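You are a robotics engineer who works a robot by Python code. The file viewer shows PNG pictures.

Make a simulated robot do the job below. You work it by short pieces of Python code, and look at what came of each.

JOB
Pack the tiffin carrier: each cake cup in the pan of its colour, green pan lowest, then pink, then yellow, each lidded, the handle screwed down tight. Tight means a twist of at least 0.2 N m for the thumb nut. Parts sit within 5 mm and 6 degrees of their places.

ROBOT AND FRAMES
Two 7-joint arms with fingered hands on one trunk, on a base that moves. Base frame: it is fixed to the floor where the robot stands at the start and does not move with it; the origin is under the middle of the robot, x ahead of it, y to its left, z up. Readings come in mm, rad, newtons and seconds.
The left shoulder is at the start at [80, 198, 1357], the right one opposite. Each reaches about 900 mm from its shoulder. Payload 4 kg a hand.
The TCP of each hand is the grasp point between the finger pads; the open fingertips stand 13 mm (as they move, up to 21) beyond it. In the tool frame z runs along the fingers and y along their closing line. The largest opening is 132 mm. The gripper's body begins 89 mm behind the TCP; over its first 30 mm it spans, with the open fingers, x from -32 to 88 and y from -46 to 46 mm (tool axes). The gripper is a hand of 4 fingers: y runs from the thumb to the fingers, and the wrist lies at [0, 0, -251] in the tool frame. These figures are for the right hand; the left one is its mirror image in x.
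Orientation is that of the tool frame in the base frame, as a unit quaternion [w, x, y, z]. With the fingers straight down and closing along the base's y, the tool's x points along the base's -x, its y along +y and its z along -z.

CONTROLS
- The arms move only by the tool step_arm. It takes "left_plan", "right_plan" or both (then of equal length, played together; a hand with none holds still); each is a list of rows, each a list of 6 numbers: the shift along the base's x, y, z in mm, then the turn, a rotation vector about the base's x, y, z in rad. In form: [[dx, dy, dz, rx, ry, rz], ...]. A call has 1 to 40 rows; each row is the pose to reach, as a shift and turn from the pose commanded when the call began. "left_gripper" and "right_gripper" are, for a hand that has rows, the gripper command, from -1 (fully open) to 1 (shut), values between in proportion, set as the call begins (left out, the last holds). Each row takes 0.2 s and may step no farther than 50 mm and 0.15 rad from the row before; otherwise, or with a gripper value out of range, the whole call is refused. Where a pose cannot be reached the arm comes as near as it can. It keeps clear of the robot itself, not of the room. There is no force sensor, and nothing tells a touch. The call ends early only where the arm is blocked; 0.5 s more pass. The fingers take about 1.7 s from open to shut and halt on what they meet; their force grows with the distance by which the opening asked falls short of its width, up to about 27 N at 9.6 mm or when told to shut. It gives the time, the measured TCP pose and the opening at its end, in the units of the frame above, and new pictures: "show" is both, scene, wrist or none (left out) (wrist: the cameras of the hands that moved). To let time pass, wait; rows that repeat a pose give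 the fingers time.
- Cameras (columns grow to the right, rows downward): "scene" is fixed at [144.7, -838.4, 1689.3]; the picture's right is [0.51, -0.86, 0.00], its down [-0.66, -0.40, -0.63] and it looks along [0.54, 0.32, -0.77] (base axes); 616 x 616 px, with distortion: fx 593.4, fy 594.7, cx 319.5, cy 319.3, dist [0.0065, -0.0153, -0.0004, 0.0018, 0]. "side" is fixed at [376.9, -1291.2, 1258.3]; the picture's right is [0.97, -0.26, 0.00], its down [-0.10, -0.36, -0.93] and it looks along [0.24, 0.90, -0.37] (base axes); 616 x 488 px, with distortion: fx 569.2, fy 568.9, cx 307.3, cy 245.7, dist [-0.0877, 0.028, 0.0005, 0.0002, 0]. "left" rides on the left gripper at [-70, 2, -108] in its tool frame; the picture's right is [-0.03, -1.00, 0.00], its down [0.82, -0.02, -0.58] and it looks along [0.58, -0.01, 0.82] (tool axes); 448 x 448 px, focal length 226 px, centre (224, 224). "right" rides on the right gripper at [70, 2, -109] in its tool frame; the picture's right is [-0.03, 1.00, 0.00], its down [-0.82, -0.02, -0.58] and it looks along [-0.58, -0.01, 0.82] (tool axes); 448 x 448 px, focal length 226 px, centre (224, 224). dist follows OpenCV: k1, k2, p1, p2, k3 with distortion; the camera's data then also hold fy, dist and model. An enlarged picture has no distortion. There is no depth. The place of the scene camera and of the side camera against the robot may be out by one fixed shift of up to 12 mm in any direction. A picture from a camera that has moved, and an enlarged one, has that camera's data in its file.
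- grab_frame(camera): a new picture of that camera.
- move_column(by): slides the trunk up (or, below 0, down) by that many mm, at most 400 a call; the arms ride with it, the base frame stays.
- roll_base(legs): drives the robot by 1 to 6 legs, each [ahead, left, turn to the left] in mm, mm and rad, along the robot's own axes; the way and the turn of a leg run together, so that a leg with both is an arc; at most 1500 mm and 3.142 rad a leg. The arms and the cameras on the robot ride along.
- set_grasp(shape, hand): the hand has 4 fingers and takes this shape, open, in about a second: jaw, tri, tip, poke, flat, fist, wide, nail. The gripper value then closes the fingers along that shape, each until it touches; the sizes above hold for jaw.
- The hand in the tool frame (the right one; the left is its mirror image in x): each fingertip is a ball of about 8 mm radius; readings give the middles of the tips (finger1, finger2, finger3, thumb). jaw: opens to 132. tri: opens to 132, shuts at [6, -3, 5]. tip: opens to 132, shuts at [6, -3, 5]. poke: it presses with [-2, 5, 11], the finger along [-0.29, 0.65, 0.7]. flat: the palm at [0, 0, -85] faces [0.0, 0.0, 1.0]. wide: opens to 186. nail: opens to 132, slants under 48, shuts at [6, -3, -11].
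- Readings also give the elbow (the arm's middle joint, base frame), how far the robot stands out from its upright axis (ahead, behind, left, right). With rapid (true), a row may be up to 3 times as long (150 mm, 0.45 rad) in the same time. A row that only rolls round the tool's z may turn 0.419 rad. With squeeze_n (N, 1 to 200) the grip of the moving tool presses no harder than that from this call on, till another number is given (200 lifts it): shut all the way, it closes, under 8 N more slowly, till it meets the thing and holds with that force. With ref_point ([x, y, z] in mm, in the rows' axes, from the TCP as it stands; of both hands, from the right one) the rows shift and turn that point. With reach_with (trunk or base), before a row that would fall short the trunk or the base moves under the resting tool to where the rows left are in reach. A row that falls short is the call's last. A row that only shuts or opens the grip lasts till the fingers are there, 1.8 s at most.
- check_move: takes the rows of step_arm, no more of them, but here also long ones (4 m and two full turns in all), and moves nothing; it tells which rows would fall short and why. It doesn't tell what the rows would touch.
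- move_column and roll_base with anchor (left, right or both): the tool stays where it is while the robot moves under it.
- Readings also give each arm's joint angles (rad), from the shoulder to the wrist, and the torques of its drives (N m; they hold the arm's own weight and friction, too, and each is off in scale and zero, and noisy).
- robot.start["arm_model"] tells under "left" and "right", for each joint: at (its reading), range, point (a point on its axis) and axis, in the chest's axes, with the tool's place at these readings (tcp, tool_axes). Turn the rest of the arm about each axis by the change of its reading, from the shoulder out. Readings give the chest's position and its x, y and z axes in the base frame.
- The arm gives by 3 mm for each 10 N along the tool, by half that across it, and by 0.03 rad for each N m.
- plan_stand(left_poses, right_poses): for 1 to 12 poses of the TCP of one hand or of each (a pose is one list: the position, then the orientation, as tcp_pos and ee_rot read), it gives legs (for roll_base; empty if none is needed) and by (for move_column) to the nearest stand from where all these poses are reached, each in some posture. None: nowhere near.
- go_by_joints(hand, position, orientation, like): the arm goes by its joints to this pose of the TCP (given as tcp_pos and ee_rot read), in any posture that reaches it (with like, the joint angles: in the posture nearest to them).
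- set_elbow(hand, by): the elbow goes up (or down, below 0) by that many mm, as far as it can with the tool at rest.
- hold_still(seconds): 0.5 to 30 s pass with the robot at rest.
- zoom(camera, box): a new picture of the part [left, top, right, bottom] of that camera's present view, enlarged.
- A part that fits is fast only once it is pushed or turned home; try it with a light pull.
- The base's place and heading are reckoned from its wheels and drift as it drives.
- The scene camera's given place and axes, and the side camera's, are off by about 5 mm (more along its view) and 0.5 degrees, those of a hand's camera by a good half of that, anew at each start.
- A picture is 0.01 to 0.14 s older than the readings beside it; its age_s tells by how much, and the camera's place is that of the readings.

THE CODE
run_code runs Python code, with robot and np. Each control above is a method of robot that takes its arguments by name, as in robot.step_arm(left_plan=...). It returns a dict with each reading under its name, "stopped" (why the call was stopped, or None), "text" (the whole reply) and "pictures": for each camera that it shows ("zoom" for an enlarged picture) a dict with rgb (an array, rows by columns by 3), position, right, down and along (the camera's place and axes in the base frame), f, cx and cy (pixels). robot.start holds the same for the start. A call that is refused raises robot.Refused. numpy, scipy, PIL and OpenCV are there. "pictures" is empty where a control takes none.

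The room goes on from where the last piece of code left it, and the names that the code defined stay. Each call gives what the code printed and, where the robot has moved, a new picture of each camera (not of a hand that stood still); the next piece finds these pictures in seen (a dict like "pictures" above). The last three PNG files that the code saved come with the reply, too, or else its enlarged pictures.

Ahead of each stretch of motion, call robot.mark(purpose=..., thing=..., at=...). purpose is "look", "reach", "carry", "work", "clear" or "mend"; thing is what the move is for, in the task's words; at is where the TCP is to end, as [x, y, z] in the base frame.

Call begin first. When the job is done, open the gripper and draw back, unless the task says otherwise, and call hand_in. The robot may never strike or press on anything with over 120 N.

Request:
begin()

```text
The code runs in /workdir/runs/start0.
time_s: 0.0
left_tcp_pos: [389.0, -23.2, 1009.6]
left_ee_rot: [0.0, 0.0, 1.0, 0.001]
left_gripper_width: 131.8
left_shape: jaw
left_fingertips: [[-17.5, 74.1, 5.0], [17.5, 73.6, 5.1], [18.3, -74.2, 4.6], [-18.3, -73.9, 4.3]]
left_joint angles: [-0.621, -0.442, 1.475, 1.025, 1.855, 2.85, -2.236]
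left_joint torques: [0.81, 8.07, 11.03, 6.71, -0.09, 0.14, 0.05]
left_elbow: [154.1, 148.4, 1151.1]
right_tcp_pos: [288.3, -445.3, 1009.6]
right_ee_rot: [0.0, 0.001, 1.0, -0.001]
right_gripper_width: 131.9
right_shape: jaw
right_fingertips: [[19.0, 74.2, 4.6], [-18.4, 74.3, 4.7], [-17.9, -73.9, 5.0], [18.1, -74.5, 4.8]]
right_joint angles: [0.871, -0.747, 1.595, 1.213, 1.847, 2.861, -0.595]
right_joint torques: [0.4, 4.35, 17.26, 8.11, -0.03, -0.01, 0.0]
right_elbow: [103.2, -224.4, 1150.3]
trunk travel left (down, up): [-767.0, 73.0]
robot x, y, heading: [3.7, -4.8, -0.002]
stands out: [483.0, 275.0, 319.0, 528.0]
chest position: [1.7, -0.9, 1357.0]
chest axes: [[1.0, 0.0, -0.0011], [0.0, 1.0, 0.0009], [0.0011, -0.0009, 1.0]]
at 0 s; pictures: scene, right, left, side
```

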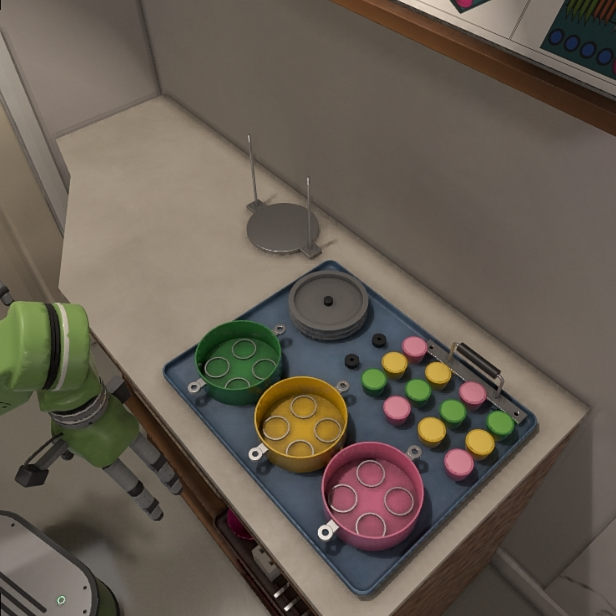

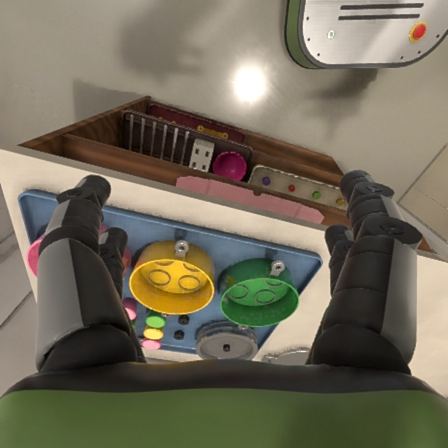

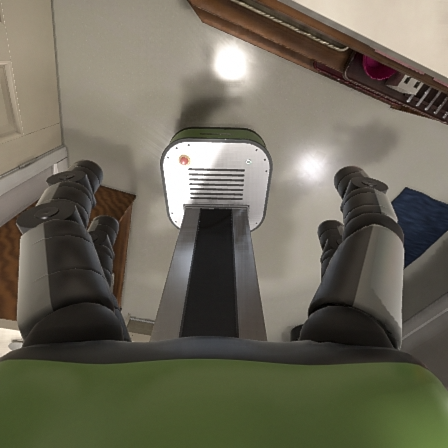

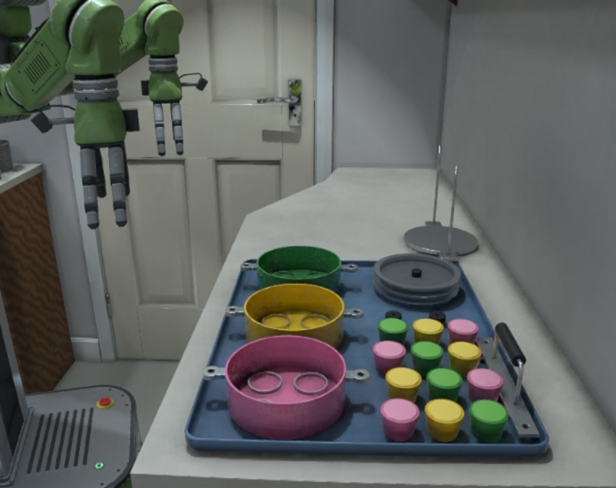

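```python
import json
from PIL import Image
s=robot.start
print(s.keys())
for k,v in s['pictures'].items():
    print(k,{a:b for a,b in v.items() if a!='rgb'})
print(json.dumps(s['arm_model'],default=str))
def zz(cam,box,name):
    r=robot.zoom(camera=cam,box=box)
    p=r['pictures']['zoom']
    Image.fromarray(p['rgb']).save(name+'.png')
    return p
Z={}
Z['s1']=zz('scene',[220,120,360,270],'s1')
Z['s2']=zz('scene',[400,310,540,450],'s2')
Z['s3']=zz('scene',[270,250,400,380],'s3')
print({a:b for a,b in Z['s1'].items() if a!='rgb'},Z['s1']['rgb'].shape)
```

```text
dict_keys(['stopped', 'text', 'time_s', 'left_tcp_pos', 'left_ee_rot', 'left_gripper_width', 'left_shape', 'left_fingertips', 'left_joint angles', 'left_joint torques', 'left_elbow', 'right_tcp_pos', 'right_ee_rot', 'right_gripper_width', 'right_shape', 'right_fingertips', 'right_joint angles', 'right_joint torques', 'right_elbow', 'trunk travel left (down, up)', 'robot x, y, heading', 'stands out', 'chest position', 'chest axes', 'pictures', 'arm_model'])
scene {'position': array([ 144.7, -838.4, 1689.3]), 'right': array([ 0.5136, -0.858 ,  0.    ]), 'down': array([-0.6647, -0.3978, -0.6324]), 'along': array([ 0.5426,  0.3248, -0.7747]), 'f': 593.4, 'cx': 319.5, 'cy': 319.3, 'fy': 594.7, 'dist': array([ 0.0065, -0.0153, -0.0004,  0.0018,  0.    ]), 'model': 'radial', 'age_s': 0.073}
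right {'position': array([ 218.6, -441.9, 1119.1]), 'right': array([0.0258, 0.9997, 0.0015]), 'down': array([ 0.8157, -0.0219,  0.5782]), 'along': array([ 0.578 , -0.0137, -0.8159]), 'f': 225.6, 'cx': 224.0, 'cy': 224.0, 'age_s': 0.021}
left {'position': array([ 458.3,  -21.5, 1118.5]), 'right': array([ 0.0255, -0.9997, -0.0019]), 'down': array([-0.815 , -0.0218,  0.579 ]), 'along': array([-0.5789, -0.0132, -0.8154]), 'f': 225.6, 'cx': 224.0, 'cy': 224.0, 'age_s': 0.012}
side {'position': array([  376.9, -1291.2,  1258.3]), 'right': array([ 0.9663, -0.2573,  0.    ]), 'down': array([-0.096 , -0.3605, -0.9278]), 'along': array([ 0.2387,  0.8966, -0.373 ]), 'f': 569.2, 'cx': 307.3, 'cy': 245.7, 'fy': 568.9, 'dist': array([-0.0877,  0.028 ,  0.0005,  0.0002,  0.    ]), 'model': 'radial', 'age_s': 0.05}
{"left": {"at": [-0.62116, -0.44087, 1.47498, 1.02433, 1.85581, 2.85065, -2.23524], "range": [[-1.8675, 1.8675], [-1.15192, 2.16421], [-0.45379, 1.65806], [0.03491, 2.56563], [-2.86234, 2.86234], [-2.86234, 2.86234], [-3.00197, 3.00197]], "point": [[78.3, 198.9, 100.1], [78.5, 198.8, 0.0], [20.4, 240.3, -151.9], [152.8, 145.6, -206.6], [236.6, 85.5, -192.5], [385.6, -21.1, -95.0], [385.7, -21.1, -165.0]], "axis": [[-0.0011, 0.0009, 1.0], [-0.582, -0.8132, 0.0001], [-0.582, -0.8132, 0.0001], [-0.582, -0.8132, 0.0001], [-0.7178, 0.5138, -0.4699], [-0.5348, 0.6822, 0.4985], [-0.0015, 0.0013, 1.0]], "slides": [false, false, false, false, false, false, false], "tcp": [385.9, -21.4, -346.4], "tool_axes": [[-1.0, -0.0001, -0.0015], [-0.0001, 1.0, -0.0012], [0.0015, -0.0013, -1.0]]}, "right": {"at": [0.87144, -0.74735, 1.59471, 1.21318, 1.84708, 2.86007, -0.59533], "range": [[-1.8675, 1.8675], [-1.15192, 2.16421], [-0.45379, 1.65806], [0.03491, 2.56563], [-2.86234, 2.86234], [-2.86234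, 2.86234], [-3.00197, 3.00197]], "point": [[78.3, -196.2, 100.5], [78.5, -196.3, 0.4], [5.1, -109.0, -122.9], [101.6, -223.7, -206.9], [168.0, -302.6, -192.6], [285.7, -442.6, -94.8], [285.8, -442.7, -164.8]], "axis": [[0.0011, -0.0009, -1.0], [-0.7653, -0.6437, -0.0003], [-0.7653, -0.6437, -0.0003], [-0.7653, -0.6437, -0.0003], [0.5675, -0.6749, 0.4717], [0.7176, -0.4862, -0.4986], [0.0014, -0.0011, -1.0]], "slides": [false, false, false, false, false, false, false], "tcp": [286.0, -442.9, -346.1], "tool_axes": [[-1.0, 0.0, -0.0014], [0.0, 1.0, -0.0011], [0.0014, -0.0011, -1.0]]}}
{'position': array([ 144.7, -838.4, 1689.3]), 'right': array([ 0.5136, -0.858 ,  0.    ]), 'down': array([-0.6647, -0.3978, -0.6324]), 'along': array([ 0.5426,  0.3248, -0.7747]), 'f': 2443.1, 'cx': 429.7, 'cy': 818.3, 'age_s': 0.073} (616, 616, 3)
at 0 s; pictures: s1.png, s2.png, s3.png
```

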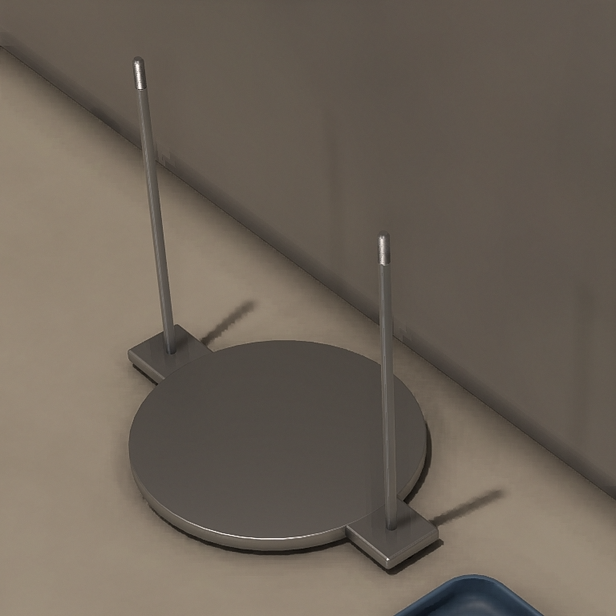

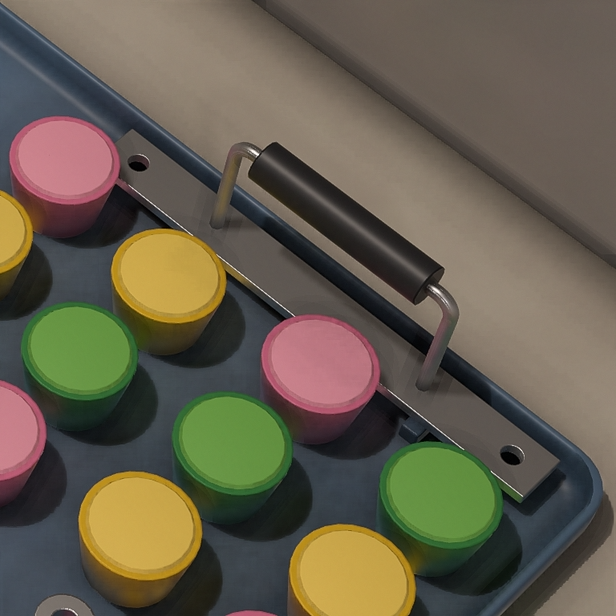

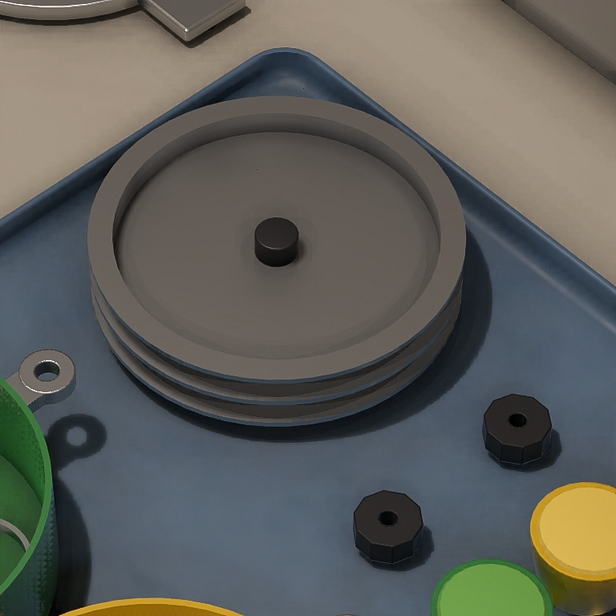

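```python
Z['s4']=zz('scene',[180,300,310,430],'s4')
Z['s5']=zz('scene',[235,360,365,490],'s5')
Z['s6']=zz('scene',[300,425,440,565],'s6')
```

```text
at 0 s; pictures: s4.png, s5.png, s6.png
```

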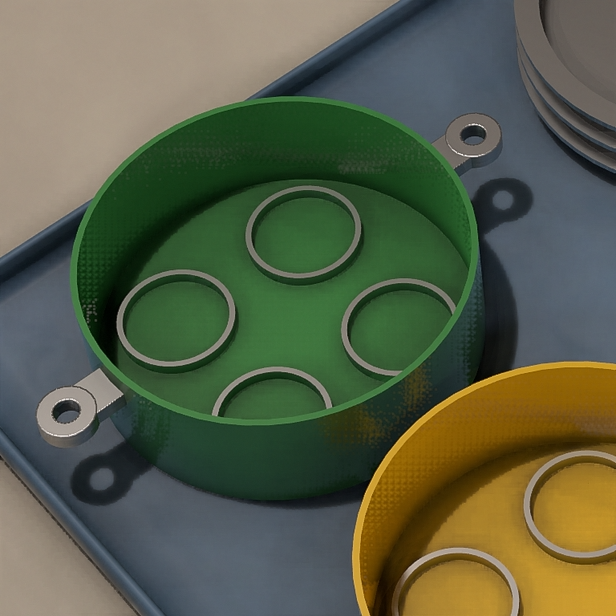

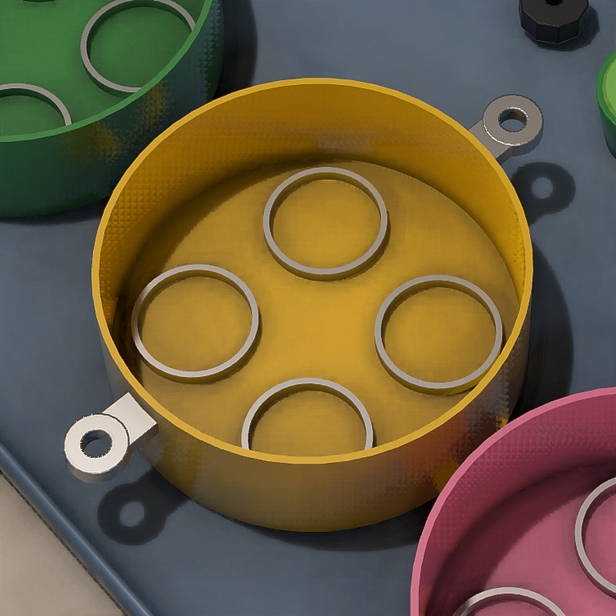

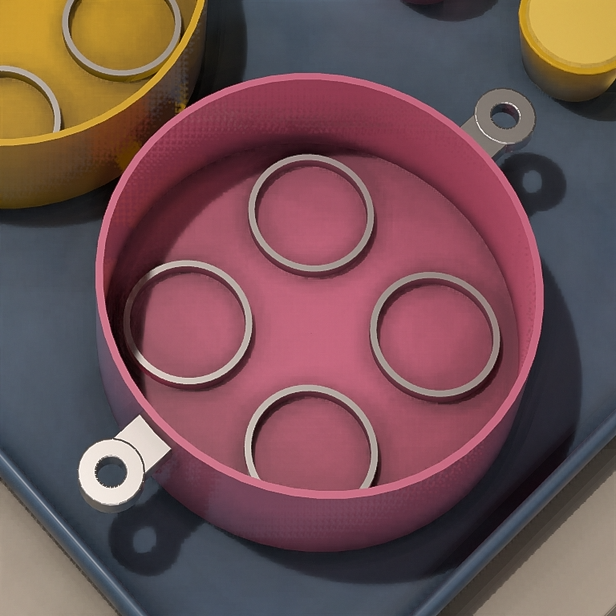

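```python
Z['d1']=zz('side',[370,135,510,275],'d1')
Z['d2']=zz('side',[360,230,480,350],'d2')
Z['d3']=zz('side',[360,290,560,460],'d3')
```

```text
at 0 s; pictures: d1.png, d2.png, d3.png
```

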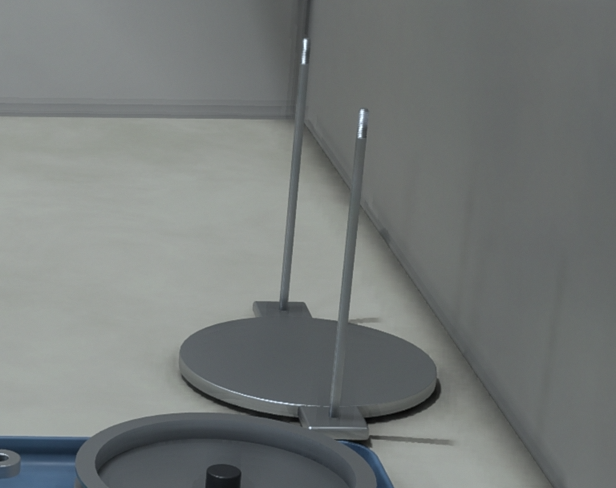

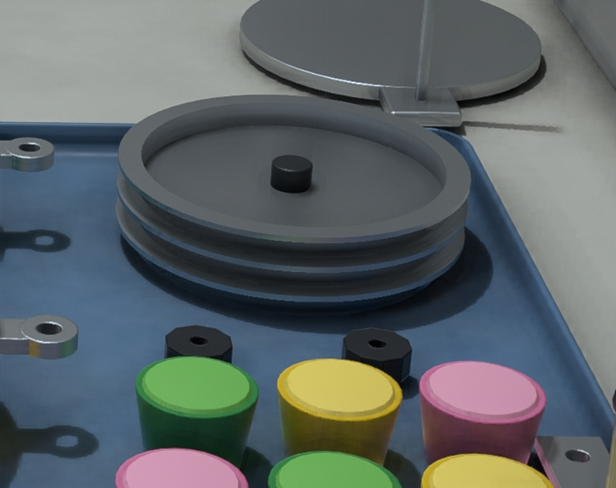

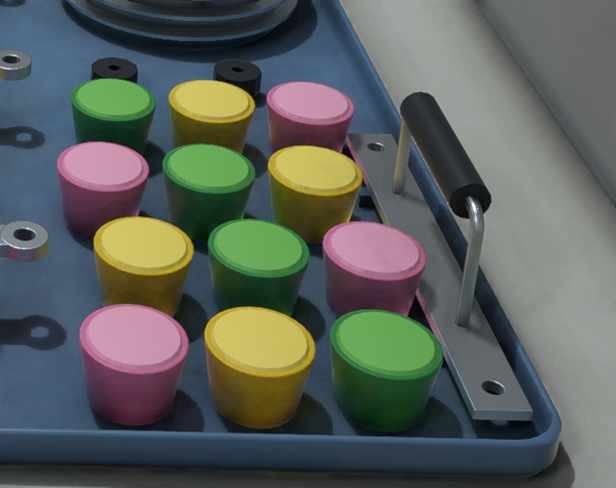

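```python
Z['d4']=zz('side',[190,300,380,460],'d4')
Z['d5']=zz('side',[215,225,375,365],'d5')
Z['s7']=zz('scene',[350,325,530,505],'s7')
```

```text
at 0 s; pictures: d4.png, d5.png, s7.png
```

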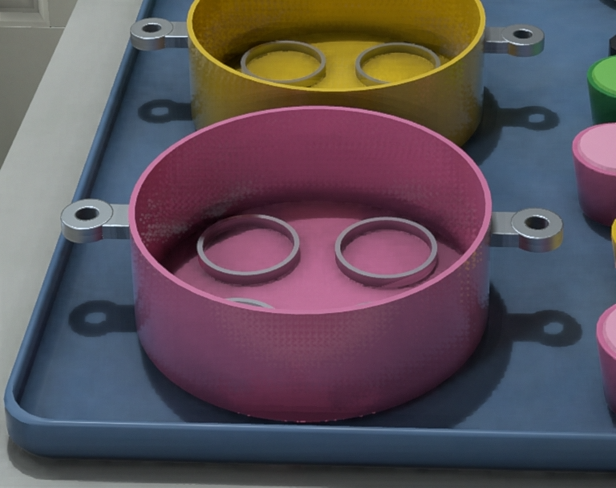

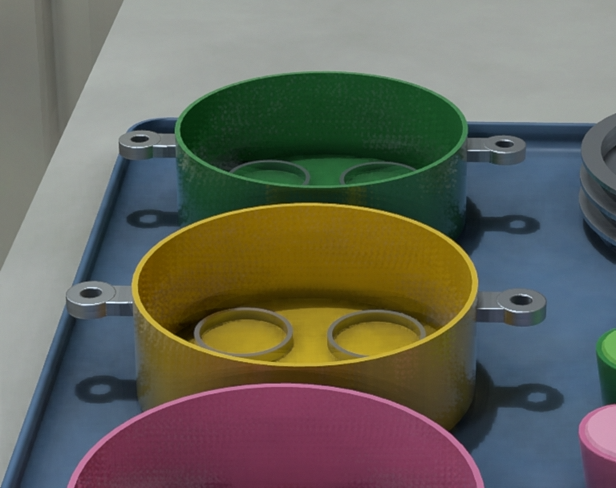

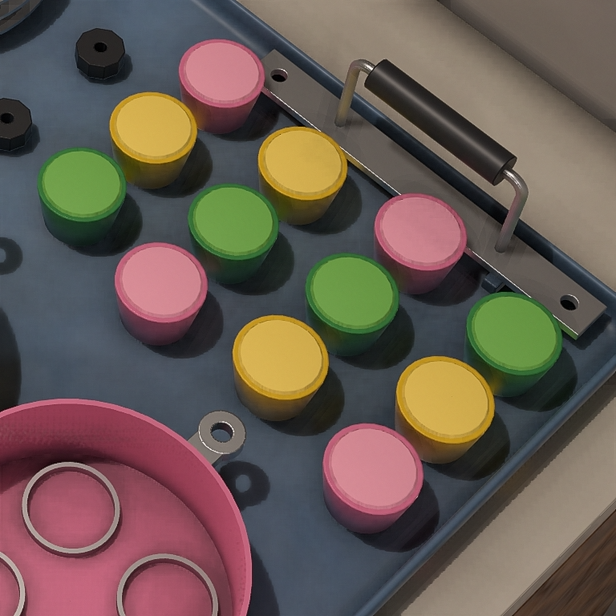

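```python
import cv2
np.set_printoptions(precision=1,suppress=True,linewidth=160)
def ray(p,u,v):
    if 'dist' in p and p.get('dist') is not None:
        K=np.array([[p['f'],0,p['cx']],[0,p.get('fy',p['f']),p['cy']],[0,0,1]])
        x,y=cv2.undistortPoints(np.array([[[u,v]]],float),K,np.array(p['dist'],float))[0,0]
    else:
        x=(u-p['cx'])/p['f'];y=(v-p['cy'])/p.get('fy',p['f'])
    d=np.array(p['along'])+x*np.array(p['right'])+y*np.array(p['down'])
    return np.array(p['position'],float),d/np.linalg.norm(d)
def tri(*obs):
    A=np.zeros((3,3));b=np.zeros(3);R=[]
    for p,u,v in obs:
        o,d=ray(p,u,v);M=np.eye(3)-np.outer(d,d);A+=M;b+=M@o;R.append((o,M))
    X=np.linalg.solve(A,b)
    return X,[round(float(np.linalg.norm(M@(X-o))),1) for o,M in R]
def onz(p,u,v,z):
    o,d=ray(p,u,v);return o+d*(z-o[2])/d[2]
def proj(p,X):
    X=np.atleast_2d(X)-np.array(p['position'])
    c=np.stack([X@p['right'],X@p['down'],X@p['along']],1)
    x=c[:,0]/c[:,2];y=c[:,1]/c[:,2]
    if 'dist' in p and p.get('dist') is not None:
        k1,k2,p1,p2,k3=p['dist'];r2=x*x+y*y;g=1+k1*r2+k2*r2**2+k3*r2**3
        x,y=x*g+2*p1*x*y+p2*(r2+2*x*x),y*g+p1*(r2+2*y*y)+2*p2*x*y
    return np.stack([p['cx']+p['f']*x,p['cy']+p.get('fy',p['f'])*y],1)
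P={
'rodA_top':(('s1',138,59),('d1',305,40)),
'rodB_top':(('s1',384,234),('d1',363,110)),
'rodA_bot':(('s1',169,352),('d1',284,308)),
'rodB_bot':(('s1',391,527),('d1',335,415)),
'knob':(('s3',276,234),('d2',291,163)),
'nut1':(('s3',517,420),('d2',377,343)),
'nut2':(('s3',388,518),('d2',199,341)),
'g_earN':(('s4',66,410),('d5',140,138)),
'g_earF':(('s4',473,132),('d5',506,143)),
'y_earN':(('s5',96,443),('d5',91,292)),
'y_earF':(('s5',512,119),('d5',521,299)),
'p_earN':(('s6',110,470),('d4',86,213)),
'p_earF':(('s6',505,115),('d4',537,222)),
'h1':(('s2',138,162),('d3',375,146)),
'h2':(('s2',512,454),('d3',492,387)),
'c00':(('s7',81,184),('d3',113,99)),
'c01':(('s7',153,127),('d3',211,101)),
'c02':(('s7',221,73),('d3',310,103)),
'c10':(('s7',161,281),('d3',103,164)),
'c11':(('s7',233,219),('d3',209,166)),
'c12':(('s7',302,162),('d3',315,169)),
'c20':(('s7',280,355),('d3',143,243)),
'c21':(('s7',352,291),('d3',258,246)),
'c22':(('s7',420,231),('d3',373,248)),
'c30':(('s7',372,466),('d3',133,334)),
'c31':(('s7',444,397),('d3',260,337)),
'c32':(('s7',513,331),('d3',386,339)),
'p_ringFL':(('s6',311,213),('d4',386,247)),
'p_ringNL':(('s6',188,322),('d4',248,245)),
}
T={}
for k,o in P.items():
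    T[k],e=tri(*[(Z[a],u,v) for a,u,v in o]);print(k,T[k],e)
for a,b in [('rodA_top','rodB_top'),('rodA_bot','rodB_bot'),('g_earN','g_earF'),('y_earN','y_earF'),('p_earN','p_earF'),('h1','h2')]:
    d=T[b]-T[a];print(a,np.linalg.norm(d),np.degrees(np.arctan2(d[1],d[0])),(T[a]+T[b])/2)
```

```text
rodA_top [ 970.1 -179.6  998.8] [2.6, 2.6]
rodB_top [ 914.5 -355.3  999.2] [2.6, 2.6]
rodA_bot [ 968.7 -182.2  819.2] [4.6, 4.6]
rodB_bot [ 913.3 -358.   819.7] [4.1, 4.1]
knob [ 785.8 -476.   851.3] [3.7, 3.7]
nut1 [ 768.1 -594.3  829.4] [3.7, 3.7]
nut2 [ 703.2 -573.5  828.2] [4.0, 4.0]
g_earN [ 504.3 -380.9  852.8] [4.9, 4.9]
g_earF [ 681.5 -436.1  853.7] [4.2, 4.2]
y_earN [ 457.2 -538.3  853. ] [5.2, 5.2]
y_earF [ 633.4 -594.1  854.5] [4.3, 4.3]
p_earN [ 408.8 -691.2  853.3] [5.2, 5.2]
p_earF [ 585.  -747.8  855.6] [4.5, 4.5]
h1 [ 800.4 -683.3  828.2] [3.2, 3.2]
h2 [ 745.4 -860.5  830.2] [3.1, 3.1]
c00 [ 677.6 -629.1  843.1] [4.1, 4.1]
c01 [ 726.1 -644.7  843.7] [3.6, 3.6]
c02 [ 774.6 -659.9  843.9] [3.5, 3.5]
c10 [ 647.3 -688.1  844.5] [4.3, 4.3]
c11 [ 696.2 -703.1  844.9] [3.8, 3.8]
c12 [ 744.2 -718.6  845. ] [3.6, 3.6]
c20 [ 639.4 -753.4  845.1] [4.0, 4.0]
c21 [ 687.7 -769.   845.6] [3.6, 3.6]
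c22 [ 735.2 -784.5  846.5] [3.5, 3.5]
c30 [ 608.9 -811.9  846.1] [4.3, 4.3]
c31 [ 657.6 -827.2  846.5] [4.2, 4.2]
c32 [ 705.4 -842.5  847.7] [3.8, 3.8]
p_ringFL [ 534.1 -700.8  820.2] [5.1, 5.1]
p_ringNL [ 477.2 -682.6  819.2] [5.1, 5.1]
rodA_top 184.27989084324795 -107.56053254572885 [ 942.3 -267.4  999. ]
rodA_bot 184.3017359352534 -107.50621776786652 [ 941.  -270.1  819.4]
g_earN 185.54512811136516 -17.327282454821344 [ 592.9 -408.5  853.2]
y_earN 184.841771402525 -17.54938679353883 [ 545.3 -566.2  853.8]
p_earN 185.13832713664047 -17.799420650705034 [ 496.9 -719.5  854.4]
h1 185.49172449619522 -107.2655445089612 [ 772.9 -771.9  829.2]
at 0 s; pictures: none, as the robot has not moved
```

```python
S0=robot.start['pictures']
Z['f1']=zz('scene',[90,420,210,540],'f1')
Z['f2']=zz('side',[40,120,200,240],'f2')
Z['r0']=zz('right',[100,200,340,380],'r0')
print(tri((S0['side'],99,466),(S0['scene'],61,600),(S0['right'],331,34),(S0['left'],249,161)))
print(tri((S0['side'],105,402),(S0['right'],419,32),(S0['left'],184,160)))
ang=np.radians(-17.5);U=np.array([np.cos(ang),np.sin(ang),0]);V=np.array([-np.sin(ang),np.cos(ang),0])
def uv(X): return np.array([X@U,X@V,X[2]])
for nm,px in [('back corner',(162,96)),('wall right',(589,409)),('front',(60,288)),('front2',(318,612)),('l',(57,138)),('l2',(70,175)),('right edge',(392,614))]:
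    X=onz(S0['scene'],*px,809);print(nm,X,uv(X))
for nm,px in [('back corner',(440,168)),('front',(132,474)),('front2',(247,214)),('l',(335,168))]:
    X=onz(S0['side'],*px,809);print(nm,X,uv(X))
```

```text
(array([ 151.3, -129.8,  241.4]), [5.9, 16.9, 10.3, 6.0])
(array([154. , 129.4, 253.5]), [5.7, 4.5, 6.4])
back corner [1218.8  312.   809. ] [1068.6  664.1  809. ]
wall right [ 827.8 -963.4  809. ] [1079.2 -669.9  809. ]
front [563.3  18.3 809. ] [531.8 186.8 809. ]
front2 [ 318.1 -731.7  809. ] [ 523.5 -602.2  809. ]
l [927.9 411.9 809. ] [761.1 671.9 809. ]
l2 [835.7 270.7 809. ] [715.6 509.5 809. ]
right edge [ 367.9 -819.5  809. ] [ 597.3 -670.9  809. ]
back corner [1253.1  330.4  809. ] [1095.7  691.9  809. ]
front [ 314.4 -796.2  809. ] [ 539.3 -664.8  809. ]
front2 [574.9  29.2 809. ] [539.5 200.7 809. ]
l [922.9 413.4 809. ] [755.8 671.8 809. ]
at 0 s; pictures: f1.png, f2.png, r0.png
```

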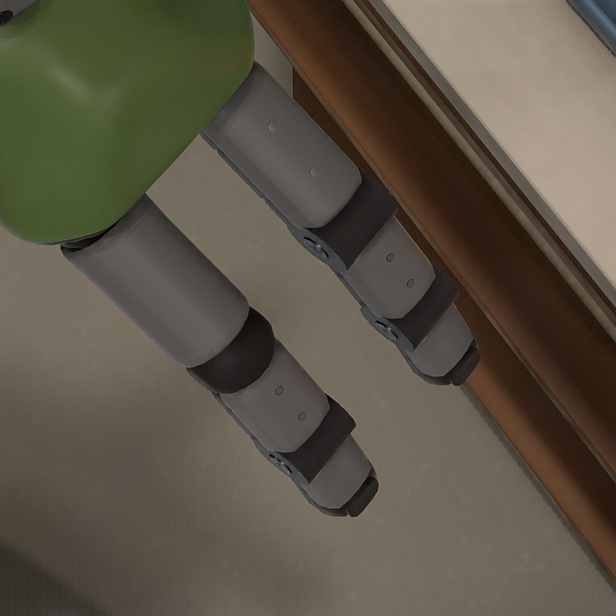

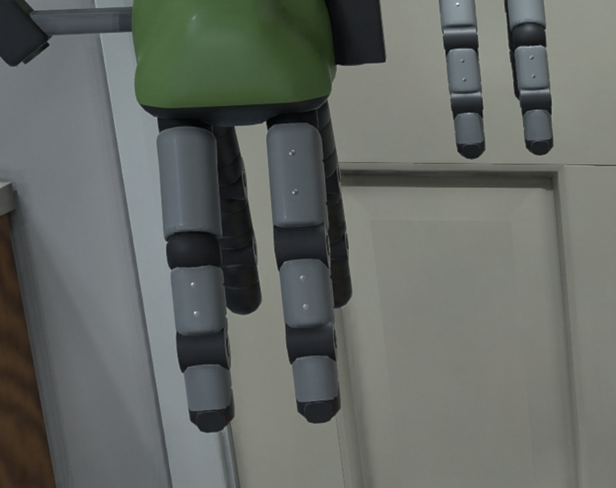

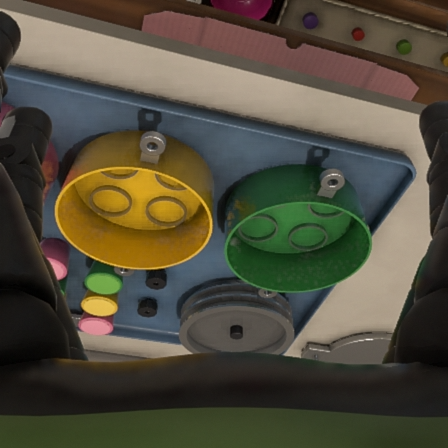

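```python
for nm,c,px,z in [('cab floor corner','right',(150,96),0),('cab floor 2','right',(336,158),0),('cab floor L','left',(207,22),0),('cab floor L2','left',(340,80),0),('cab floor L3','left',(447,127),0),
  ('base front top','left',(215,141),245),('base front bottom','left',(215,128),60),('base side','left',(270,185),245),('base side','left',(163,185),245),('base front R','right',(300,15),245),('base front R','right',(286,20),60),('base side R','right',(380,66),245)]:
    X=onz(S0[c],*px,z);print(nm,X,uv(X))
# shelf front edge: seen in scene from (335,0) to (616,135), in side near (455,3)
for px in [(337,1),(615,135)]:
    o,d=ray(S0['scene'],*px)
    for u_ in (800,850,900,950,1000,1080):
        t=(u_-o@U)/(d@U);print(px,uv(o+t*d))
o,d=ray(S0['side'],453,4)
for t in (600,800,1000,1200,1400,1600,1800): print(uv(o+t*d))
zz('right',[100,0,448,260],'a');zz('left',[150,0,448,240],'b');zz('side',[400,0,560,120],'c');
```

```text
cab floor corner [ 323.  -763.8    0. ] [ 537.7 -631.3    0. ]
cab floor 2 [619.  114.1   0. ] [556.  294.9   0. ]
cab floor L [583.2  47.    0. ] [542.1 220.2   0. ]
cab floor L2 [ 415.3 -505.6    0. ] [ 548.1 -357.3    0. ]
cab floor L3 [  245.1 -1062.1     0. ] [ 553.1 -939.3    0. ]
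base front top [220.4   8.  245. ] [207.8  73.9 245. ]
base front bottom [225.9  14.3  60. ] [211.1  81.6  60. ]
base side [  45.5 -224.9  245. ] [ 111.  -200.8  245. ]
base side [ 33.6 227.6 245. ] [-36.4 227.1 245. ]
base front R [ 109.3 -219.7  245. ] [ 170.3 -176.7  245. ]
base front R [  97.9 -219.7   60. ] [ 159.4 -180.    60. ]
base side R [236.2  54.6 245. ] [208.8 123.1 245. ]
(337, 1) [ 800.  -319.3 1439.4]
(337, 1) [ 850. -266. 1409.]
(337, 1) [ 900.  -212.8 1378.5]
(337, 1) [ 950.  -159.5 1348. ]
(337, 1) [1000.  -106.2 1317.5]
(337, 1) [1080.   -21.  1268.8]
(615, 135) [ 800.  -616.9 1439.3]
(615, 135) [ 850.  -599.9 1408.8]
(615, 135) [ 900.  -582.9 1378.3]
(615, 135) [ 950.  -565.9 1347.8]
(615, 135) [1000.  -549.  1317.3]
(615, 135) [1080.  -521.8 1268.5]
[ 861.1 -529.1 1274.2]
[ 898.9 -332.8 1279.5]
[ 936.7 -136.5 1284.8]
[ 974.5   59.8 1290.2]
[1012.3  256.2 1295.5]
[1050.1  452.5 1300.8]
[1087.9  648.8 1306.1]
at 0 s; pictures: a.png, b.png, c.png
```

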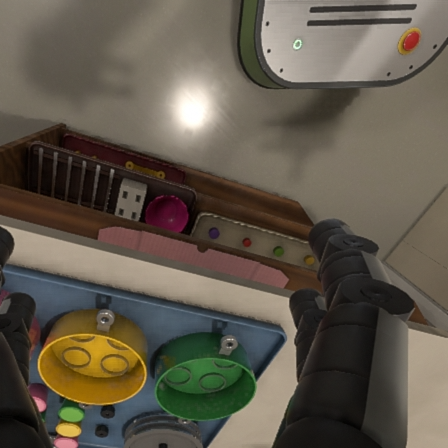

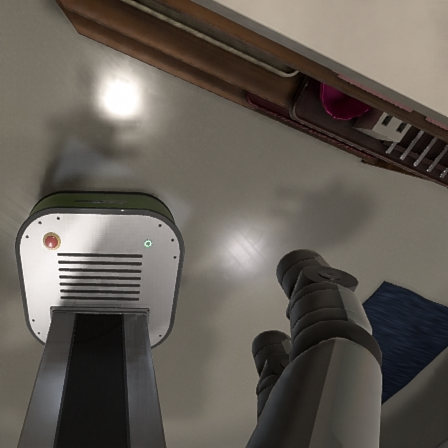

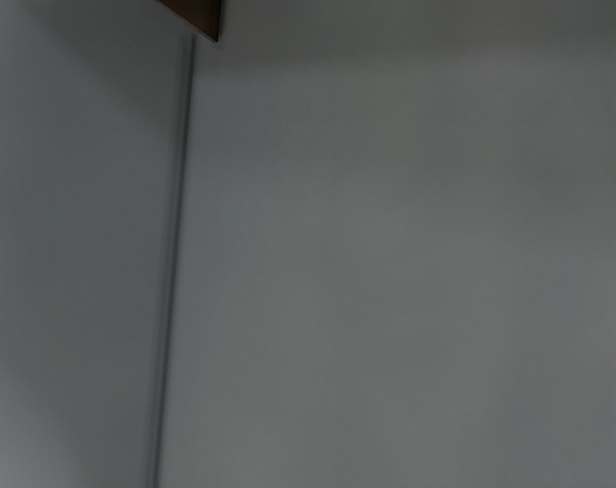

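```python
Z['w1']=zz('scene',[320,0,616,296],'a');Z['w2']=zz('side',[416,0,496,64],'b');Z['w3']=zz('side',[330,0,616,226],'c')
o,d=ray(S0['side'],456,9)
for t in (600,800,1000,1200,1400,1600,1800): print(uv(o+t*d))
```

```text
[ 864.3 -529.6 1269.7]
[ 903.1 -333.5 1273.5]
[ 941.9 -137.3 1277.3]
[ 980.8   58.8 1281.1]
[1019.6  255.  1284.9]
[1058.5  451.1 1288.7]
[1097.3  647.3 1292.5]
at 0 s; pictures: a.png, b.png, c.png
```

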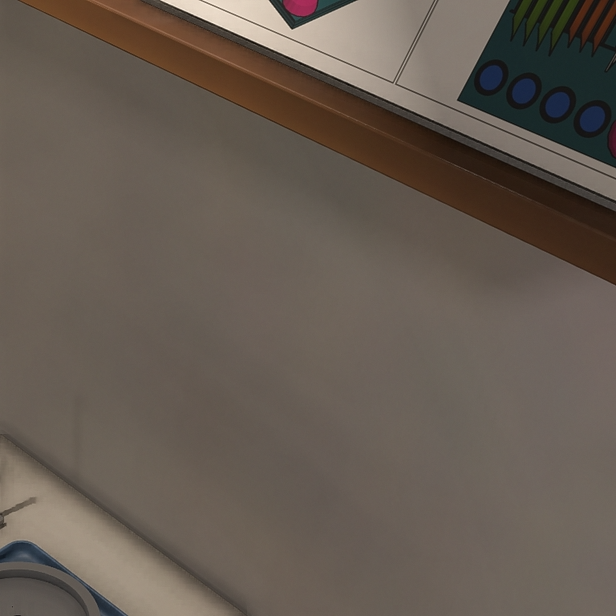

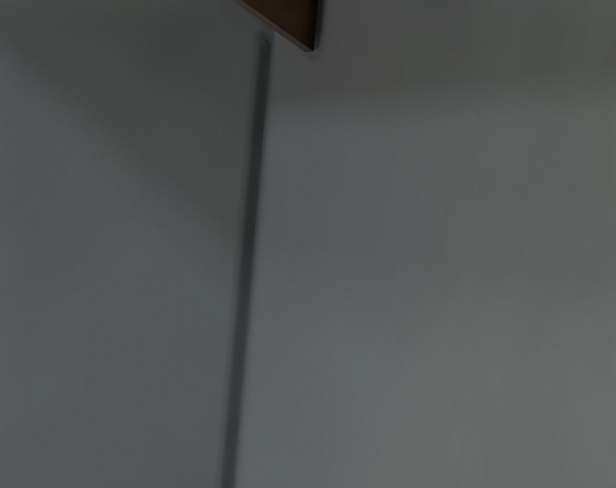

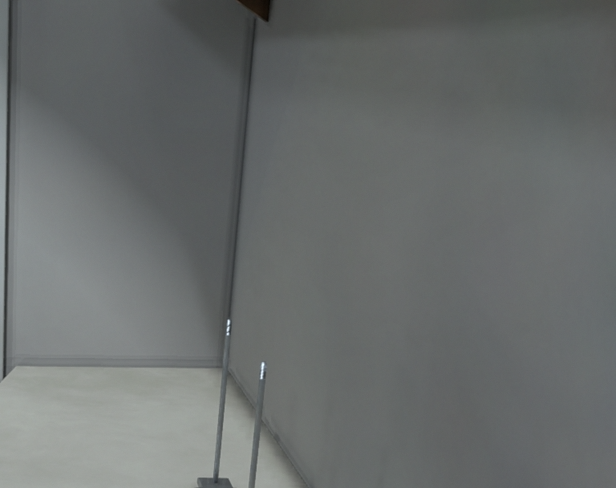

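```python
from scipy.spatial.transform import Rotation as Ro
from scipy.optimize import least_squares
AM=robot.start['arm_model']
def fk(side,q,pts=False):
    m=AM[side];R=np.eye(3);t=np.zeros(3);Ps=[]
    for i in range(7):
        p=np.array(m['point'][i]);a=np.array(m['axis'][i]);a=a/np.linalg.norm(a)
        Ps.append(R@p+t)
        Ri=Ro.from_rotvec(a*(q[i]-m['at'][i])).as_matrix()
        t=t+R@(p-Ri@p);R=R@Ri
    pos=R@np.array(m['tcp'])+t;Rt=R@np.array(m['tool_axes']).T
    return (pos,Rt,np.array(Ps)) if pts else (pos,Rt)
# planar reach of the wrist with the tool straight down
m=AM['left'];rg=np.array(m['range'])
import itertools
q=np.array(m['at']);res=[]
p0=np.array(m['point'][1]);dirv=np.array(m['point'][5])-p0;dirv[2]=0;dirv/=np.linalg.norm(dirv)
pl=lambda X:np.array([(np.array(X)-p0)@dirv,X[2]-p0[2]])
a1,a2,a3=pl(m['point'][2]),pl(m['point'][3]),pl(m['point'][5])
L=[a1,a2-a1,a3-a2];ln=[np.linalg.norm(x) for x in L];an=[np.arctan2(x[1],x[0]) for x in L];print(ln,np.degrees(an))
g=np.meshgrid(*[np.linspace(rg[i,0]+.05,rg[i,1]-.05,90) for i in (1,2,3)],indexing='ij')
d1=g[0]-q[1];d2=d1+g[1]-q[2];d3=d2+g[2]-q[3]
rr=ln[0]*np.cos(an[0]+d1)+ln[1]*np.cos(an[1]+d2)+ln[2]*np.cos(an[2]+d3)
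hh=ln[0]*np.sin(an[0]+d1)+ln[1]*np.sin(an[1]+d2)+ln[2]*np.sin(an[2]+d3)
pitch=np.radians(28)+d3
ok=(pitch<np.radians(27))&(pitch>-1.4)
for h in range(-300,121,30):
    k=ok&(abs(hh-h)<3);print(h,rr[k].min().round(),rr[k].max().round())
qq=q.copy();qq[1]+=.1;print(pl(fk('left',qq,True)[2][5]),a3)
```

```text
[np.float64(167.8435671310933), np.float64(171.72633067295712), np.float64(307.30976228381644)] [-115.2  -18.6   21.3]
-300 -38.0 574.0
-270 9.0 589.0
-240 38.0 602.0
-210 62.0 613.0
-180 78.0 622.0
-150 90.0 630.0
-120 229.0 636.0
-90 362.0 641.0
-60 422.0 644.0
-30 454.0 646.0
0 470.0 647.0
30 488.0 646.0
60 533.0 644.0
90 570.0 641.0
120 578.0 636.0
[385.3 -56.8] [377.7 -95. ]
at 0 s; pictures: none, as the robot has not moved
```

```python
Z['b1']=zz('left',[150,115,280,245],'a');Z['b2']=zz('left',[230,10,420,200],'b');Z['b3']=zz('scene',[190,480,326,616],'c')
```

```text
at 0 s; pictures: a.png, b.png, c.png
```

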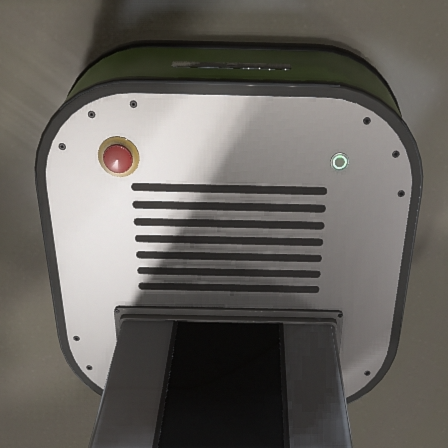

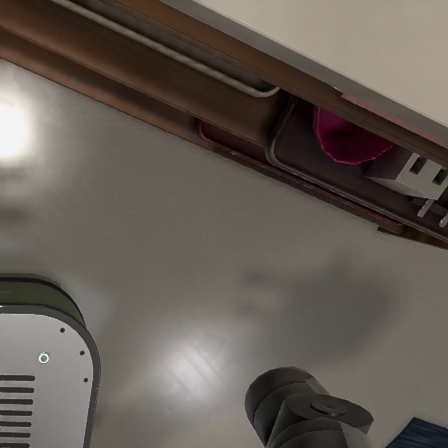

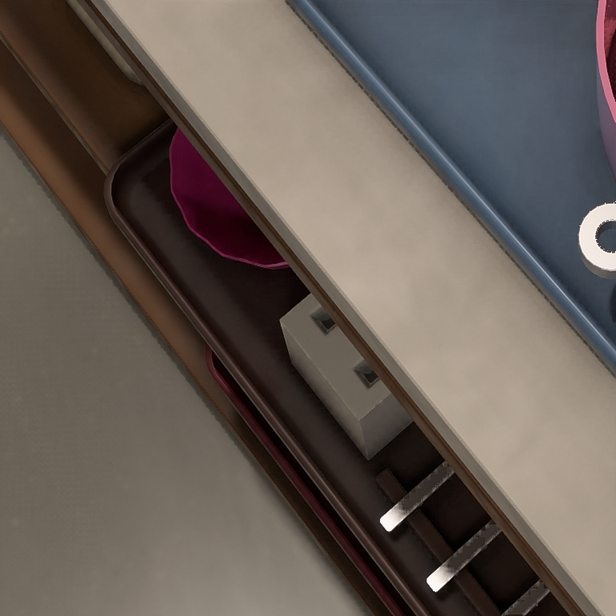

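```python
out=[(220,82),(150,80),(110,84),(80,96),(58,114),(42,140),(35,170),(45,260),(58,345),(340,84),(375,98),(402,120),(420,155),(422,185),(410,270),(397,350)]
O=np.array([onz(Z['b1'],*p,245)[:2] for p in out])-[3.7,-4.8];print(O)
print([onz(Z['b1'],*p,z)[:2]-[3.7,-4.8] for p in [(220,42),(110,52),(85,70)] for z in (30,60)])
for px in [(5,135),(200,385),(370,614)]: print('cab floor',uv(onz(Z['b3'],*px,0)),uv(onz(Z['b3'],*px,60)))
for px in [(2,60),(200,147),(380,230)]: print('cab floor',uv(onz(Z['b2'],*px,0)),uv(onz(Z['b2'],*px,60)))
tg={'cupfar':(925,-591,1090),'cupfar2':(938,-470,1090),'handle':(970,-504,1125),'gpan':(660,-211,1150),'ppan':(660,-567,1150),'frame':(979,25,1095),'farrod':(979,117,1260),'lid':(893,-218,1100)}
for th in (45,55,60,65,70):
    t=np.radians(th);n=np.array([np.cos(t),np.sin(t)])
    ext=max(O@n);us=540-40-ext+np.array([78.4,198.8])@n
    for vs in (-200,-220):
        print(th,round(ext),round(us),vs,{k:(round(np.hypot(a-us,b-vs)),round(np.degrees(np.arctan2(b-vs,a-us))+th)) for k,(a,b,c) in tg.items()})
```

```text
[[ 224.6   17.1]
 [ 224.8   93.1]
 [ 219.4  136.9]
 [ 205.8  170.9]
 [ 185.5  197.4]
 [ 155.7  219.1]
 [ 120.2  231.9]
 [   4.2  235.5]
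 [-122.3  234.6]
 [ 225.9 -113.4]
 [ 212.1 -153.2]
 [ 188.9 -186.1]
 [ 149.6 -212.1]
 [ 113.9 -219.7]
 [   2.3 -221.4]
 [-118.2 -220.9]]
[array([219. ,  25.4]), array([225.5,  24.3]), array([202.7, 171.3]), array([209.7, 166.1]), array([178.9, 206.7]), array([186.5, 200.6])]
cab floor [550.6 -10.2   0. ] [544.9 -36.7  60. ]
cab floor [ 551.9 -219.5    0. ] [ 546.2 -238.5   60. ]
cab floor [ 549.3 -387.9    0. ] [ 543.7 -401.    60. ]
cab floor [534.7 123.3   0. ] [529.8 123.   60. ]
cab floor [ 537.1 -243.3    0. ] [ 532.1 -223.9   60. ]
cab floor [ 534.3 -634.7    0. ] [ 529.4 -594.4   60. ]
45 271 425 -200 {'cupfar': (635, 7), 'cupfar2': (579, 17), 'handle': (624, 16), 'gpan': (235, 42), 'ppan': (436, -12), 'frame': (598, 67), 'farrod': (638, 75), 'lid': (468, 43)}
45 271 425 -220 {'cupfar': (622, 8), 'cupfar2': (570, 19), 'handle': (614, 17), 'gpan': (235, 47), 'ppan': (419, -11), 'frame': (606, 69), 'farrod': (648, 76), 'lid': (468, 45)}
55 269 439 -200 {'cupfar': (624, 16), 'cupfar2': (567, 27), 'handle': (612, 25), 'gpan': (221, 52), 'ppan': (428, -4), 'frame': (585, 78), 'farrod': (626, 85), 'lid': (454, 53)}
55 269 439 -220 {'cupfar': (611, 18), 'cupfar2': (558, 28), 'handle': (602, 27), 'gpan': (221, 57), 'ppan': (411, -3), 'frame': (593, 79), 'farrod': (637, 87), 'lid': (454, 55)}
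60 268 444 -200 {'cupfar': (620, 21), 'cupfar2': (563, 31), 'handle': (608, 30), 'gpan': (217, 57), 'ppan': (426, 1), 'frame': (581, 83), 'farrod': (622, 91), 'lid': (450, 58)}
60 268 444 -220 {'cupfar': (608, 22), 'cupfar2': (554, 33), 'handle': (598, 32), 'gpan': (216, 62), 'ppan': (409, 2), 'frame': (589, 85), 'farrod': (633, 92), 'lid': (449, 60)}
65 264 449 -200 {'cupfar': (616, 26), 'cupfar2': (559, 36), 'handle': (603, 35), 'gpan': (211, 62), 'ppan': (423, 5), 'frame': (576, 88), 'farrod': (618, 96), 'lid': (444, 63)}
65 264 449 -220 {'cupfar': (604, 27), 'cupfar2': (549, 38), 'handle': (593, 36), 'gpan': (211, 67), 'ppan': (406, 6), 'frame': (584, 90), 'farrod': (628, 97), 'lid': (444, 65)}
70 259 454 -200 {'cupfar': (612, 30), 'cupfar2': (554, 41), 'handle': (598, 39), 'gpan': (206, 67), 'ppan': (421, 9), 'frame': (571, 93), 'farrod': (613, 101), 'lid': (439, 68)}
70 259 454 -220 {'cupfar': (599, 32), 'cupfar2': (544, 43), 'handle': (589, 41), 'gpan': (206, 73), 'ppan': (403, 11), 'frame': (579, 95), 'farrod': (623, 103), 'lid': (439, 70)}
at 0 s; pictures: none, as the robot has not moved
```

```python
def W(u,v,z): return u*U+v*V+np.array([0,0,z])
tgt=W(240,-243.5,0)[:2];x0,y0,h0=robot.start['robot x, y, heading']
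th=np.radians(-77.5)-h0
d=Ro.from_euler('z',-h0).as_matrix()[:2,:2]@(tgt-[x0,y0])
M=np.array([[np.sin(th)/th,-(1-np.cos(th))/th],[(1-np.cos(th))/th,np.sin(th)/th]])
leg=np.linalg.solve(M,d);print(tgt,leg,th)
robot.mark(purpose='reach',thing='cake cups',at=[247,-685,935])
r=robot.roll_base(legs=[[float(leg[0]),float(leg[1]),float(th)]]);print(r['text'])
if r['stopped'] is None:
    r=robot.move_column(by=-75);print(r['stopped'])
    r=robot.set_grasp(shape='tip',hand='left');print(r['text'])
```

```text
[ 155.7 -304.4] [ 330.8 -149.3] -1.3506301702956054
time_s: 4.2
left_tcp_pos: [215.6, -680.1, 1009.6]
left_ee_rot: [0.001, 0.623, 0.782, 0.001]
left_gripper_width: 131.8
left_shape: jaw
left_fingertips: [[-17.5, 74.1, 5.0], [17.5, 73.6, 5.1], [18.3, -74.2, 4.6], [-18.3, -73.9, 4.3]]
left_joint angles: [-0.621, -0.44, 1.477, 1.019, 1.855, 2.852, -2.236]
left_joint torques: [0.6, 7.71, 11.25, 6.87, -0.05, 0.09, 0.06]
left_elbow: [329.3, -416.2, 1150.3]
right_tcp_pos: [-217.4, -676.5, 1008.6]
right_ee_rot: [-0.001, 0.624, 0.782, 0.002]
right_gripper_width: 131.9
right_shape: jaw
right_fingertips: [[19.0, 74.2, 4.6], [-18.4, 74.3, 4.7], [-17.9, -73.9, 5.0], [18.1, -74.5, 4.8]]
right_joint angles: [0.871, -0.745, 1.595, 1.21, 1.847, 2.861, -0.595]
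right_joint torques: [0.56, 4.42, 17.45, 7.97, -0.01, 0.0, -0.01]
right_elbow: [-42.8, -447.9, 1150.4]
trunk travel left (down, up): [-767.0, 73.0]
robot x, y, heading: [151.0, -295.8, -1.348]
stands out: [484.0, 275.0, 318.0, 528.0]
chest position: [150.9, -298.2, 1357.1]
chest axes: [[0.2226, -0.9749, -0.0017], [0.9749, 0.2226, 0.0012], [-0.0008, -0.0019, 1.0]]
cut short: leg 1
None
time_s: 6.6
left_tcp_pos: [216.2, -679.6, 933.9]
left_ee_rot: [0.001, 0.623, 0.782, 0.001]
left_gripper_width: 131.8
left_shape: tip
left_fingertips: [[-17.5, 74.1, 5.0], [17.5, 73.6, 5.1], [18.3, -74.2, 4.6], [-18.3, -73.9, 4.3]]
left_joint angles: [-0.62, -0.428, 1.442, 1.049, 1.838, 2.869, -2.255]
left_joint torques: [0.67, 8.13, 11.24, 6.43, -0.06, 0.12, 0.08]
left_elbow: [326.9, -415.8, 1074.1]
right_tcp_pos: [-216.3, -676.2, 934.7]
right_ee_rot: [0.0, 0.624, 0.782, 0.001]
right_gripper_width: 131.9
right_shape: jaw
right_fingertips: [[19.0, 74.2, 4.6], [-18.4, 74.3, 4.7], [-17.9, -73.9, 5.0], [18.1, -74.5, 4.8]]
right_joint angles: [0.871, -0.733, 1.564, 1.23, 1.834, 2.873, -0.607]
right_joint torques: [0.56, 4.6, 17.19, 8.14, 0.0, 0.03, -0.01]
right_elbow: [-42.8, -445.6, 1074.9]
trunk travel left (down, up): [-692.0, 148.0]
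robot x, y, heading: [151.0, -295.9, -1.348]
stands out: [483.0, 275.0, 318.0, 527.0]
chest position: [151.0, -298.1, 1285.7]
chest axes: [[0.2226, -0.9749, -0.0011], [0.9749, 0.2226, 0.0009], [-0.0006, -0.0013, 1.0]]
at 7 s; pictures: scene, right, left, side
```

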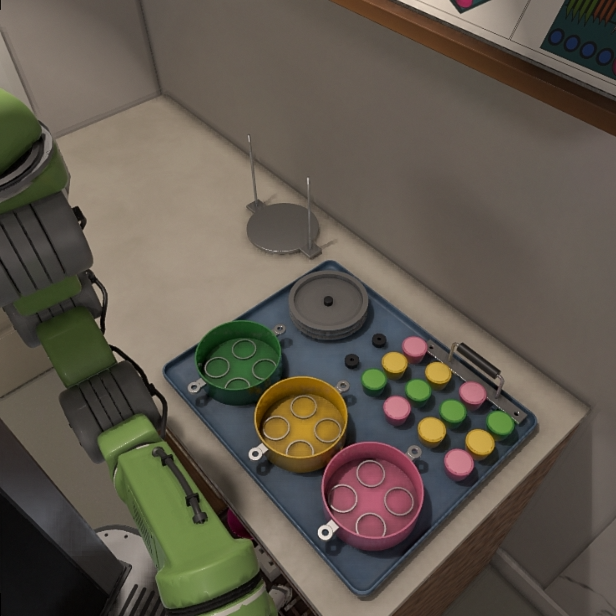

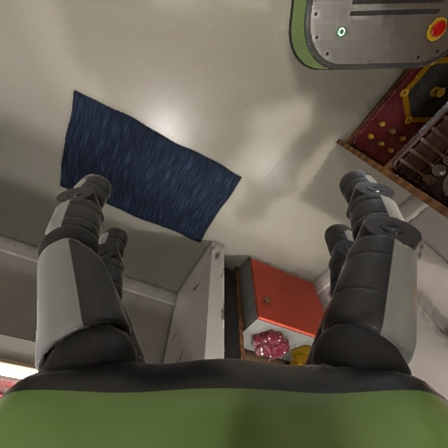

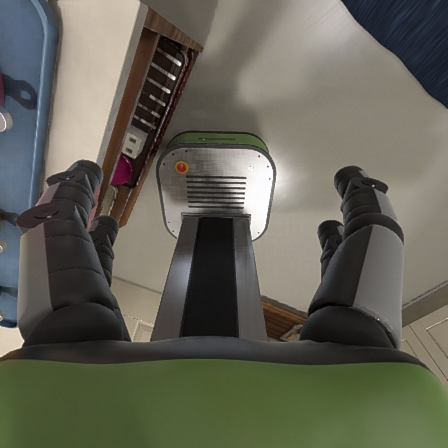

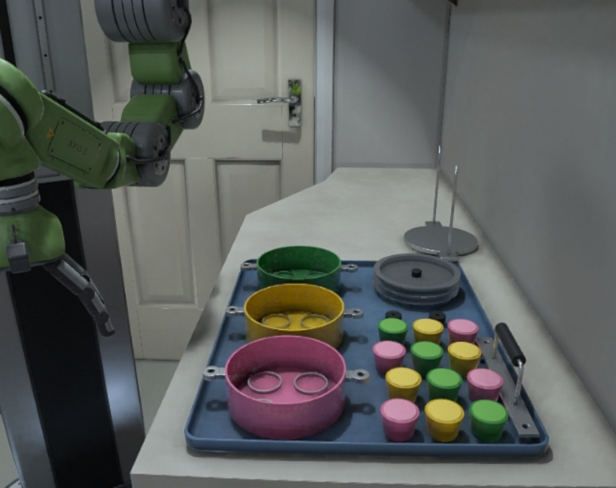

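```python
S1=dict(seen);last=r
for px in [(201,49),(126,224)]: print('cab floor',uv(onz(S1['left'],*px,0)))
for px in [(160,160),(157,175)]: print('base',uv(onz(S1['left'],*px,245)))
def Rtool(psi):
    # left hand straight down; psi = direction of its camera (tool -x) in the counter frame, degrees
    a=np.radians(psi)+ang
    x=-np.array([np.cos(a),np.sin(a),0]);z=np.array([0,0,-1.]);return np.stack([x,np.cross(z,x),z],1)
def q2R(q): return Ro.from_quat([q[1],q[2],q[3],q[0]]).as_matrix()
def R2q(R): q=Ro.from_matrix(R).as_quat();return [float(q[3]),float(q[0]),float(q[1]),float(q[2])]
def ik(pos,R,q0=None,chest=None,side='left'):
    C=np.array(last['chest position']) if chest is None else chest;A=np.array(last['chest axes']).T
    p=A.T@(pos-C);Rc=A.T@R;q0=np.array(last[side+'_joint angles']) if q0 is None else q0
    rg=np.array(AM[side]['range']).copy();rg[6]=[-9,9]
    def f(q):
        a,b=fk(side,q);return np.r_[a-p,200*Ro.from_matrix(b@Rc.T).as_rotvec(),0.3*(q-q0)]
    s=least_squares(f,np.clip(q0,rg[:,0]+1e-3,rg[:,1]-1e-3),bounds=(rg[:,0],rg[:,1]))
    return s.x,np.linalg.norm(s.fun[:6])
np.set_printoptions(precision=2)
for nm,p in {'cup':(870,-480,835),'cupfar':(925,-591,835),'gpan':(690,-211,835),'gpanhi':(690,-211,900),'ppan':(690,-537,835),'frame':(979,25,845),'framehi':(979,25,1000),'farrod':(979,117,1005)}.items():
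    q,e=ik(W(*p),Rtool(-45));print(nm,q,round(e,1),'psi range',np.round(-45+np.degrees(np.array([-3,3])-q[6])))
print(ik(W(870,-480,835),Rtool(-15))[0])
```

```text
cab floor [ 543.2 -636.4    0. ]
cab floor [529.5 278.3   0. ]
base [ 495.1 -281.1  245. ]
base [ 482.3 -221.4  245. ]
cup [ 0.47  0.22  0.81  0.72  2.38  2.18 -2.55] 0.0 psi range [-71. 273.]
cupfar [ 0.37  1.22 -0.17  0.33  2.64  1.66 -2.18] 0.1 psi range [-92. 252.]
gpan [ 1.02 -0.98  1.26  1.56  2.29  2.32 -3.19] 0.0 psi range [-34. 310.]
gpanhi [ 1.02 -1.12  1.52  1.54  2.12  2.54 -3.35] 0.0 psi range [-25. 319.]
ppan [ 0.11 -0.23  1.05  1.04  2.26  2.36 -2.31] 0.0 psi range [-85. 259.]
frame [ 1.45  0.7   0.46  0.45  2.5   1.96 -3.4 ] 0.0 psi range [-22. 322.]
framehi [ 1.45  0.73  0.8   0.36  2.21  2.42 -3.69] 0.0 psi range [ -5. 338.]
farrod [ 1.58  1.08  0.38  0.34  2.33  2.25 -3.71] 0.0 psi range [ -4. 339.]
[ 0.47  0.23  0.77  0.77  2.36  2.21 -2.04]
at 7 s; pictures: none, as the robot has not moved
```

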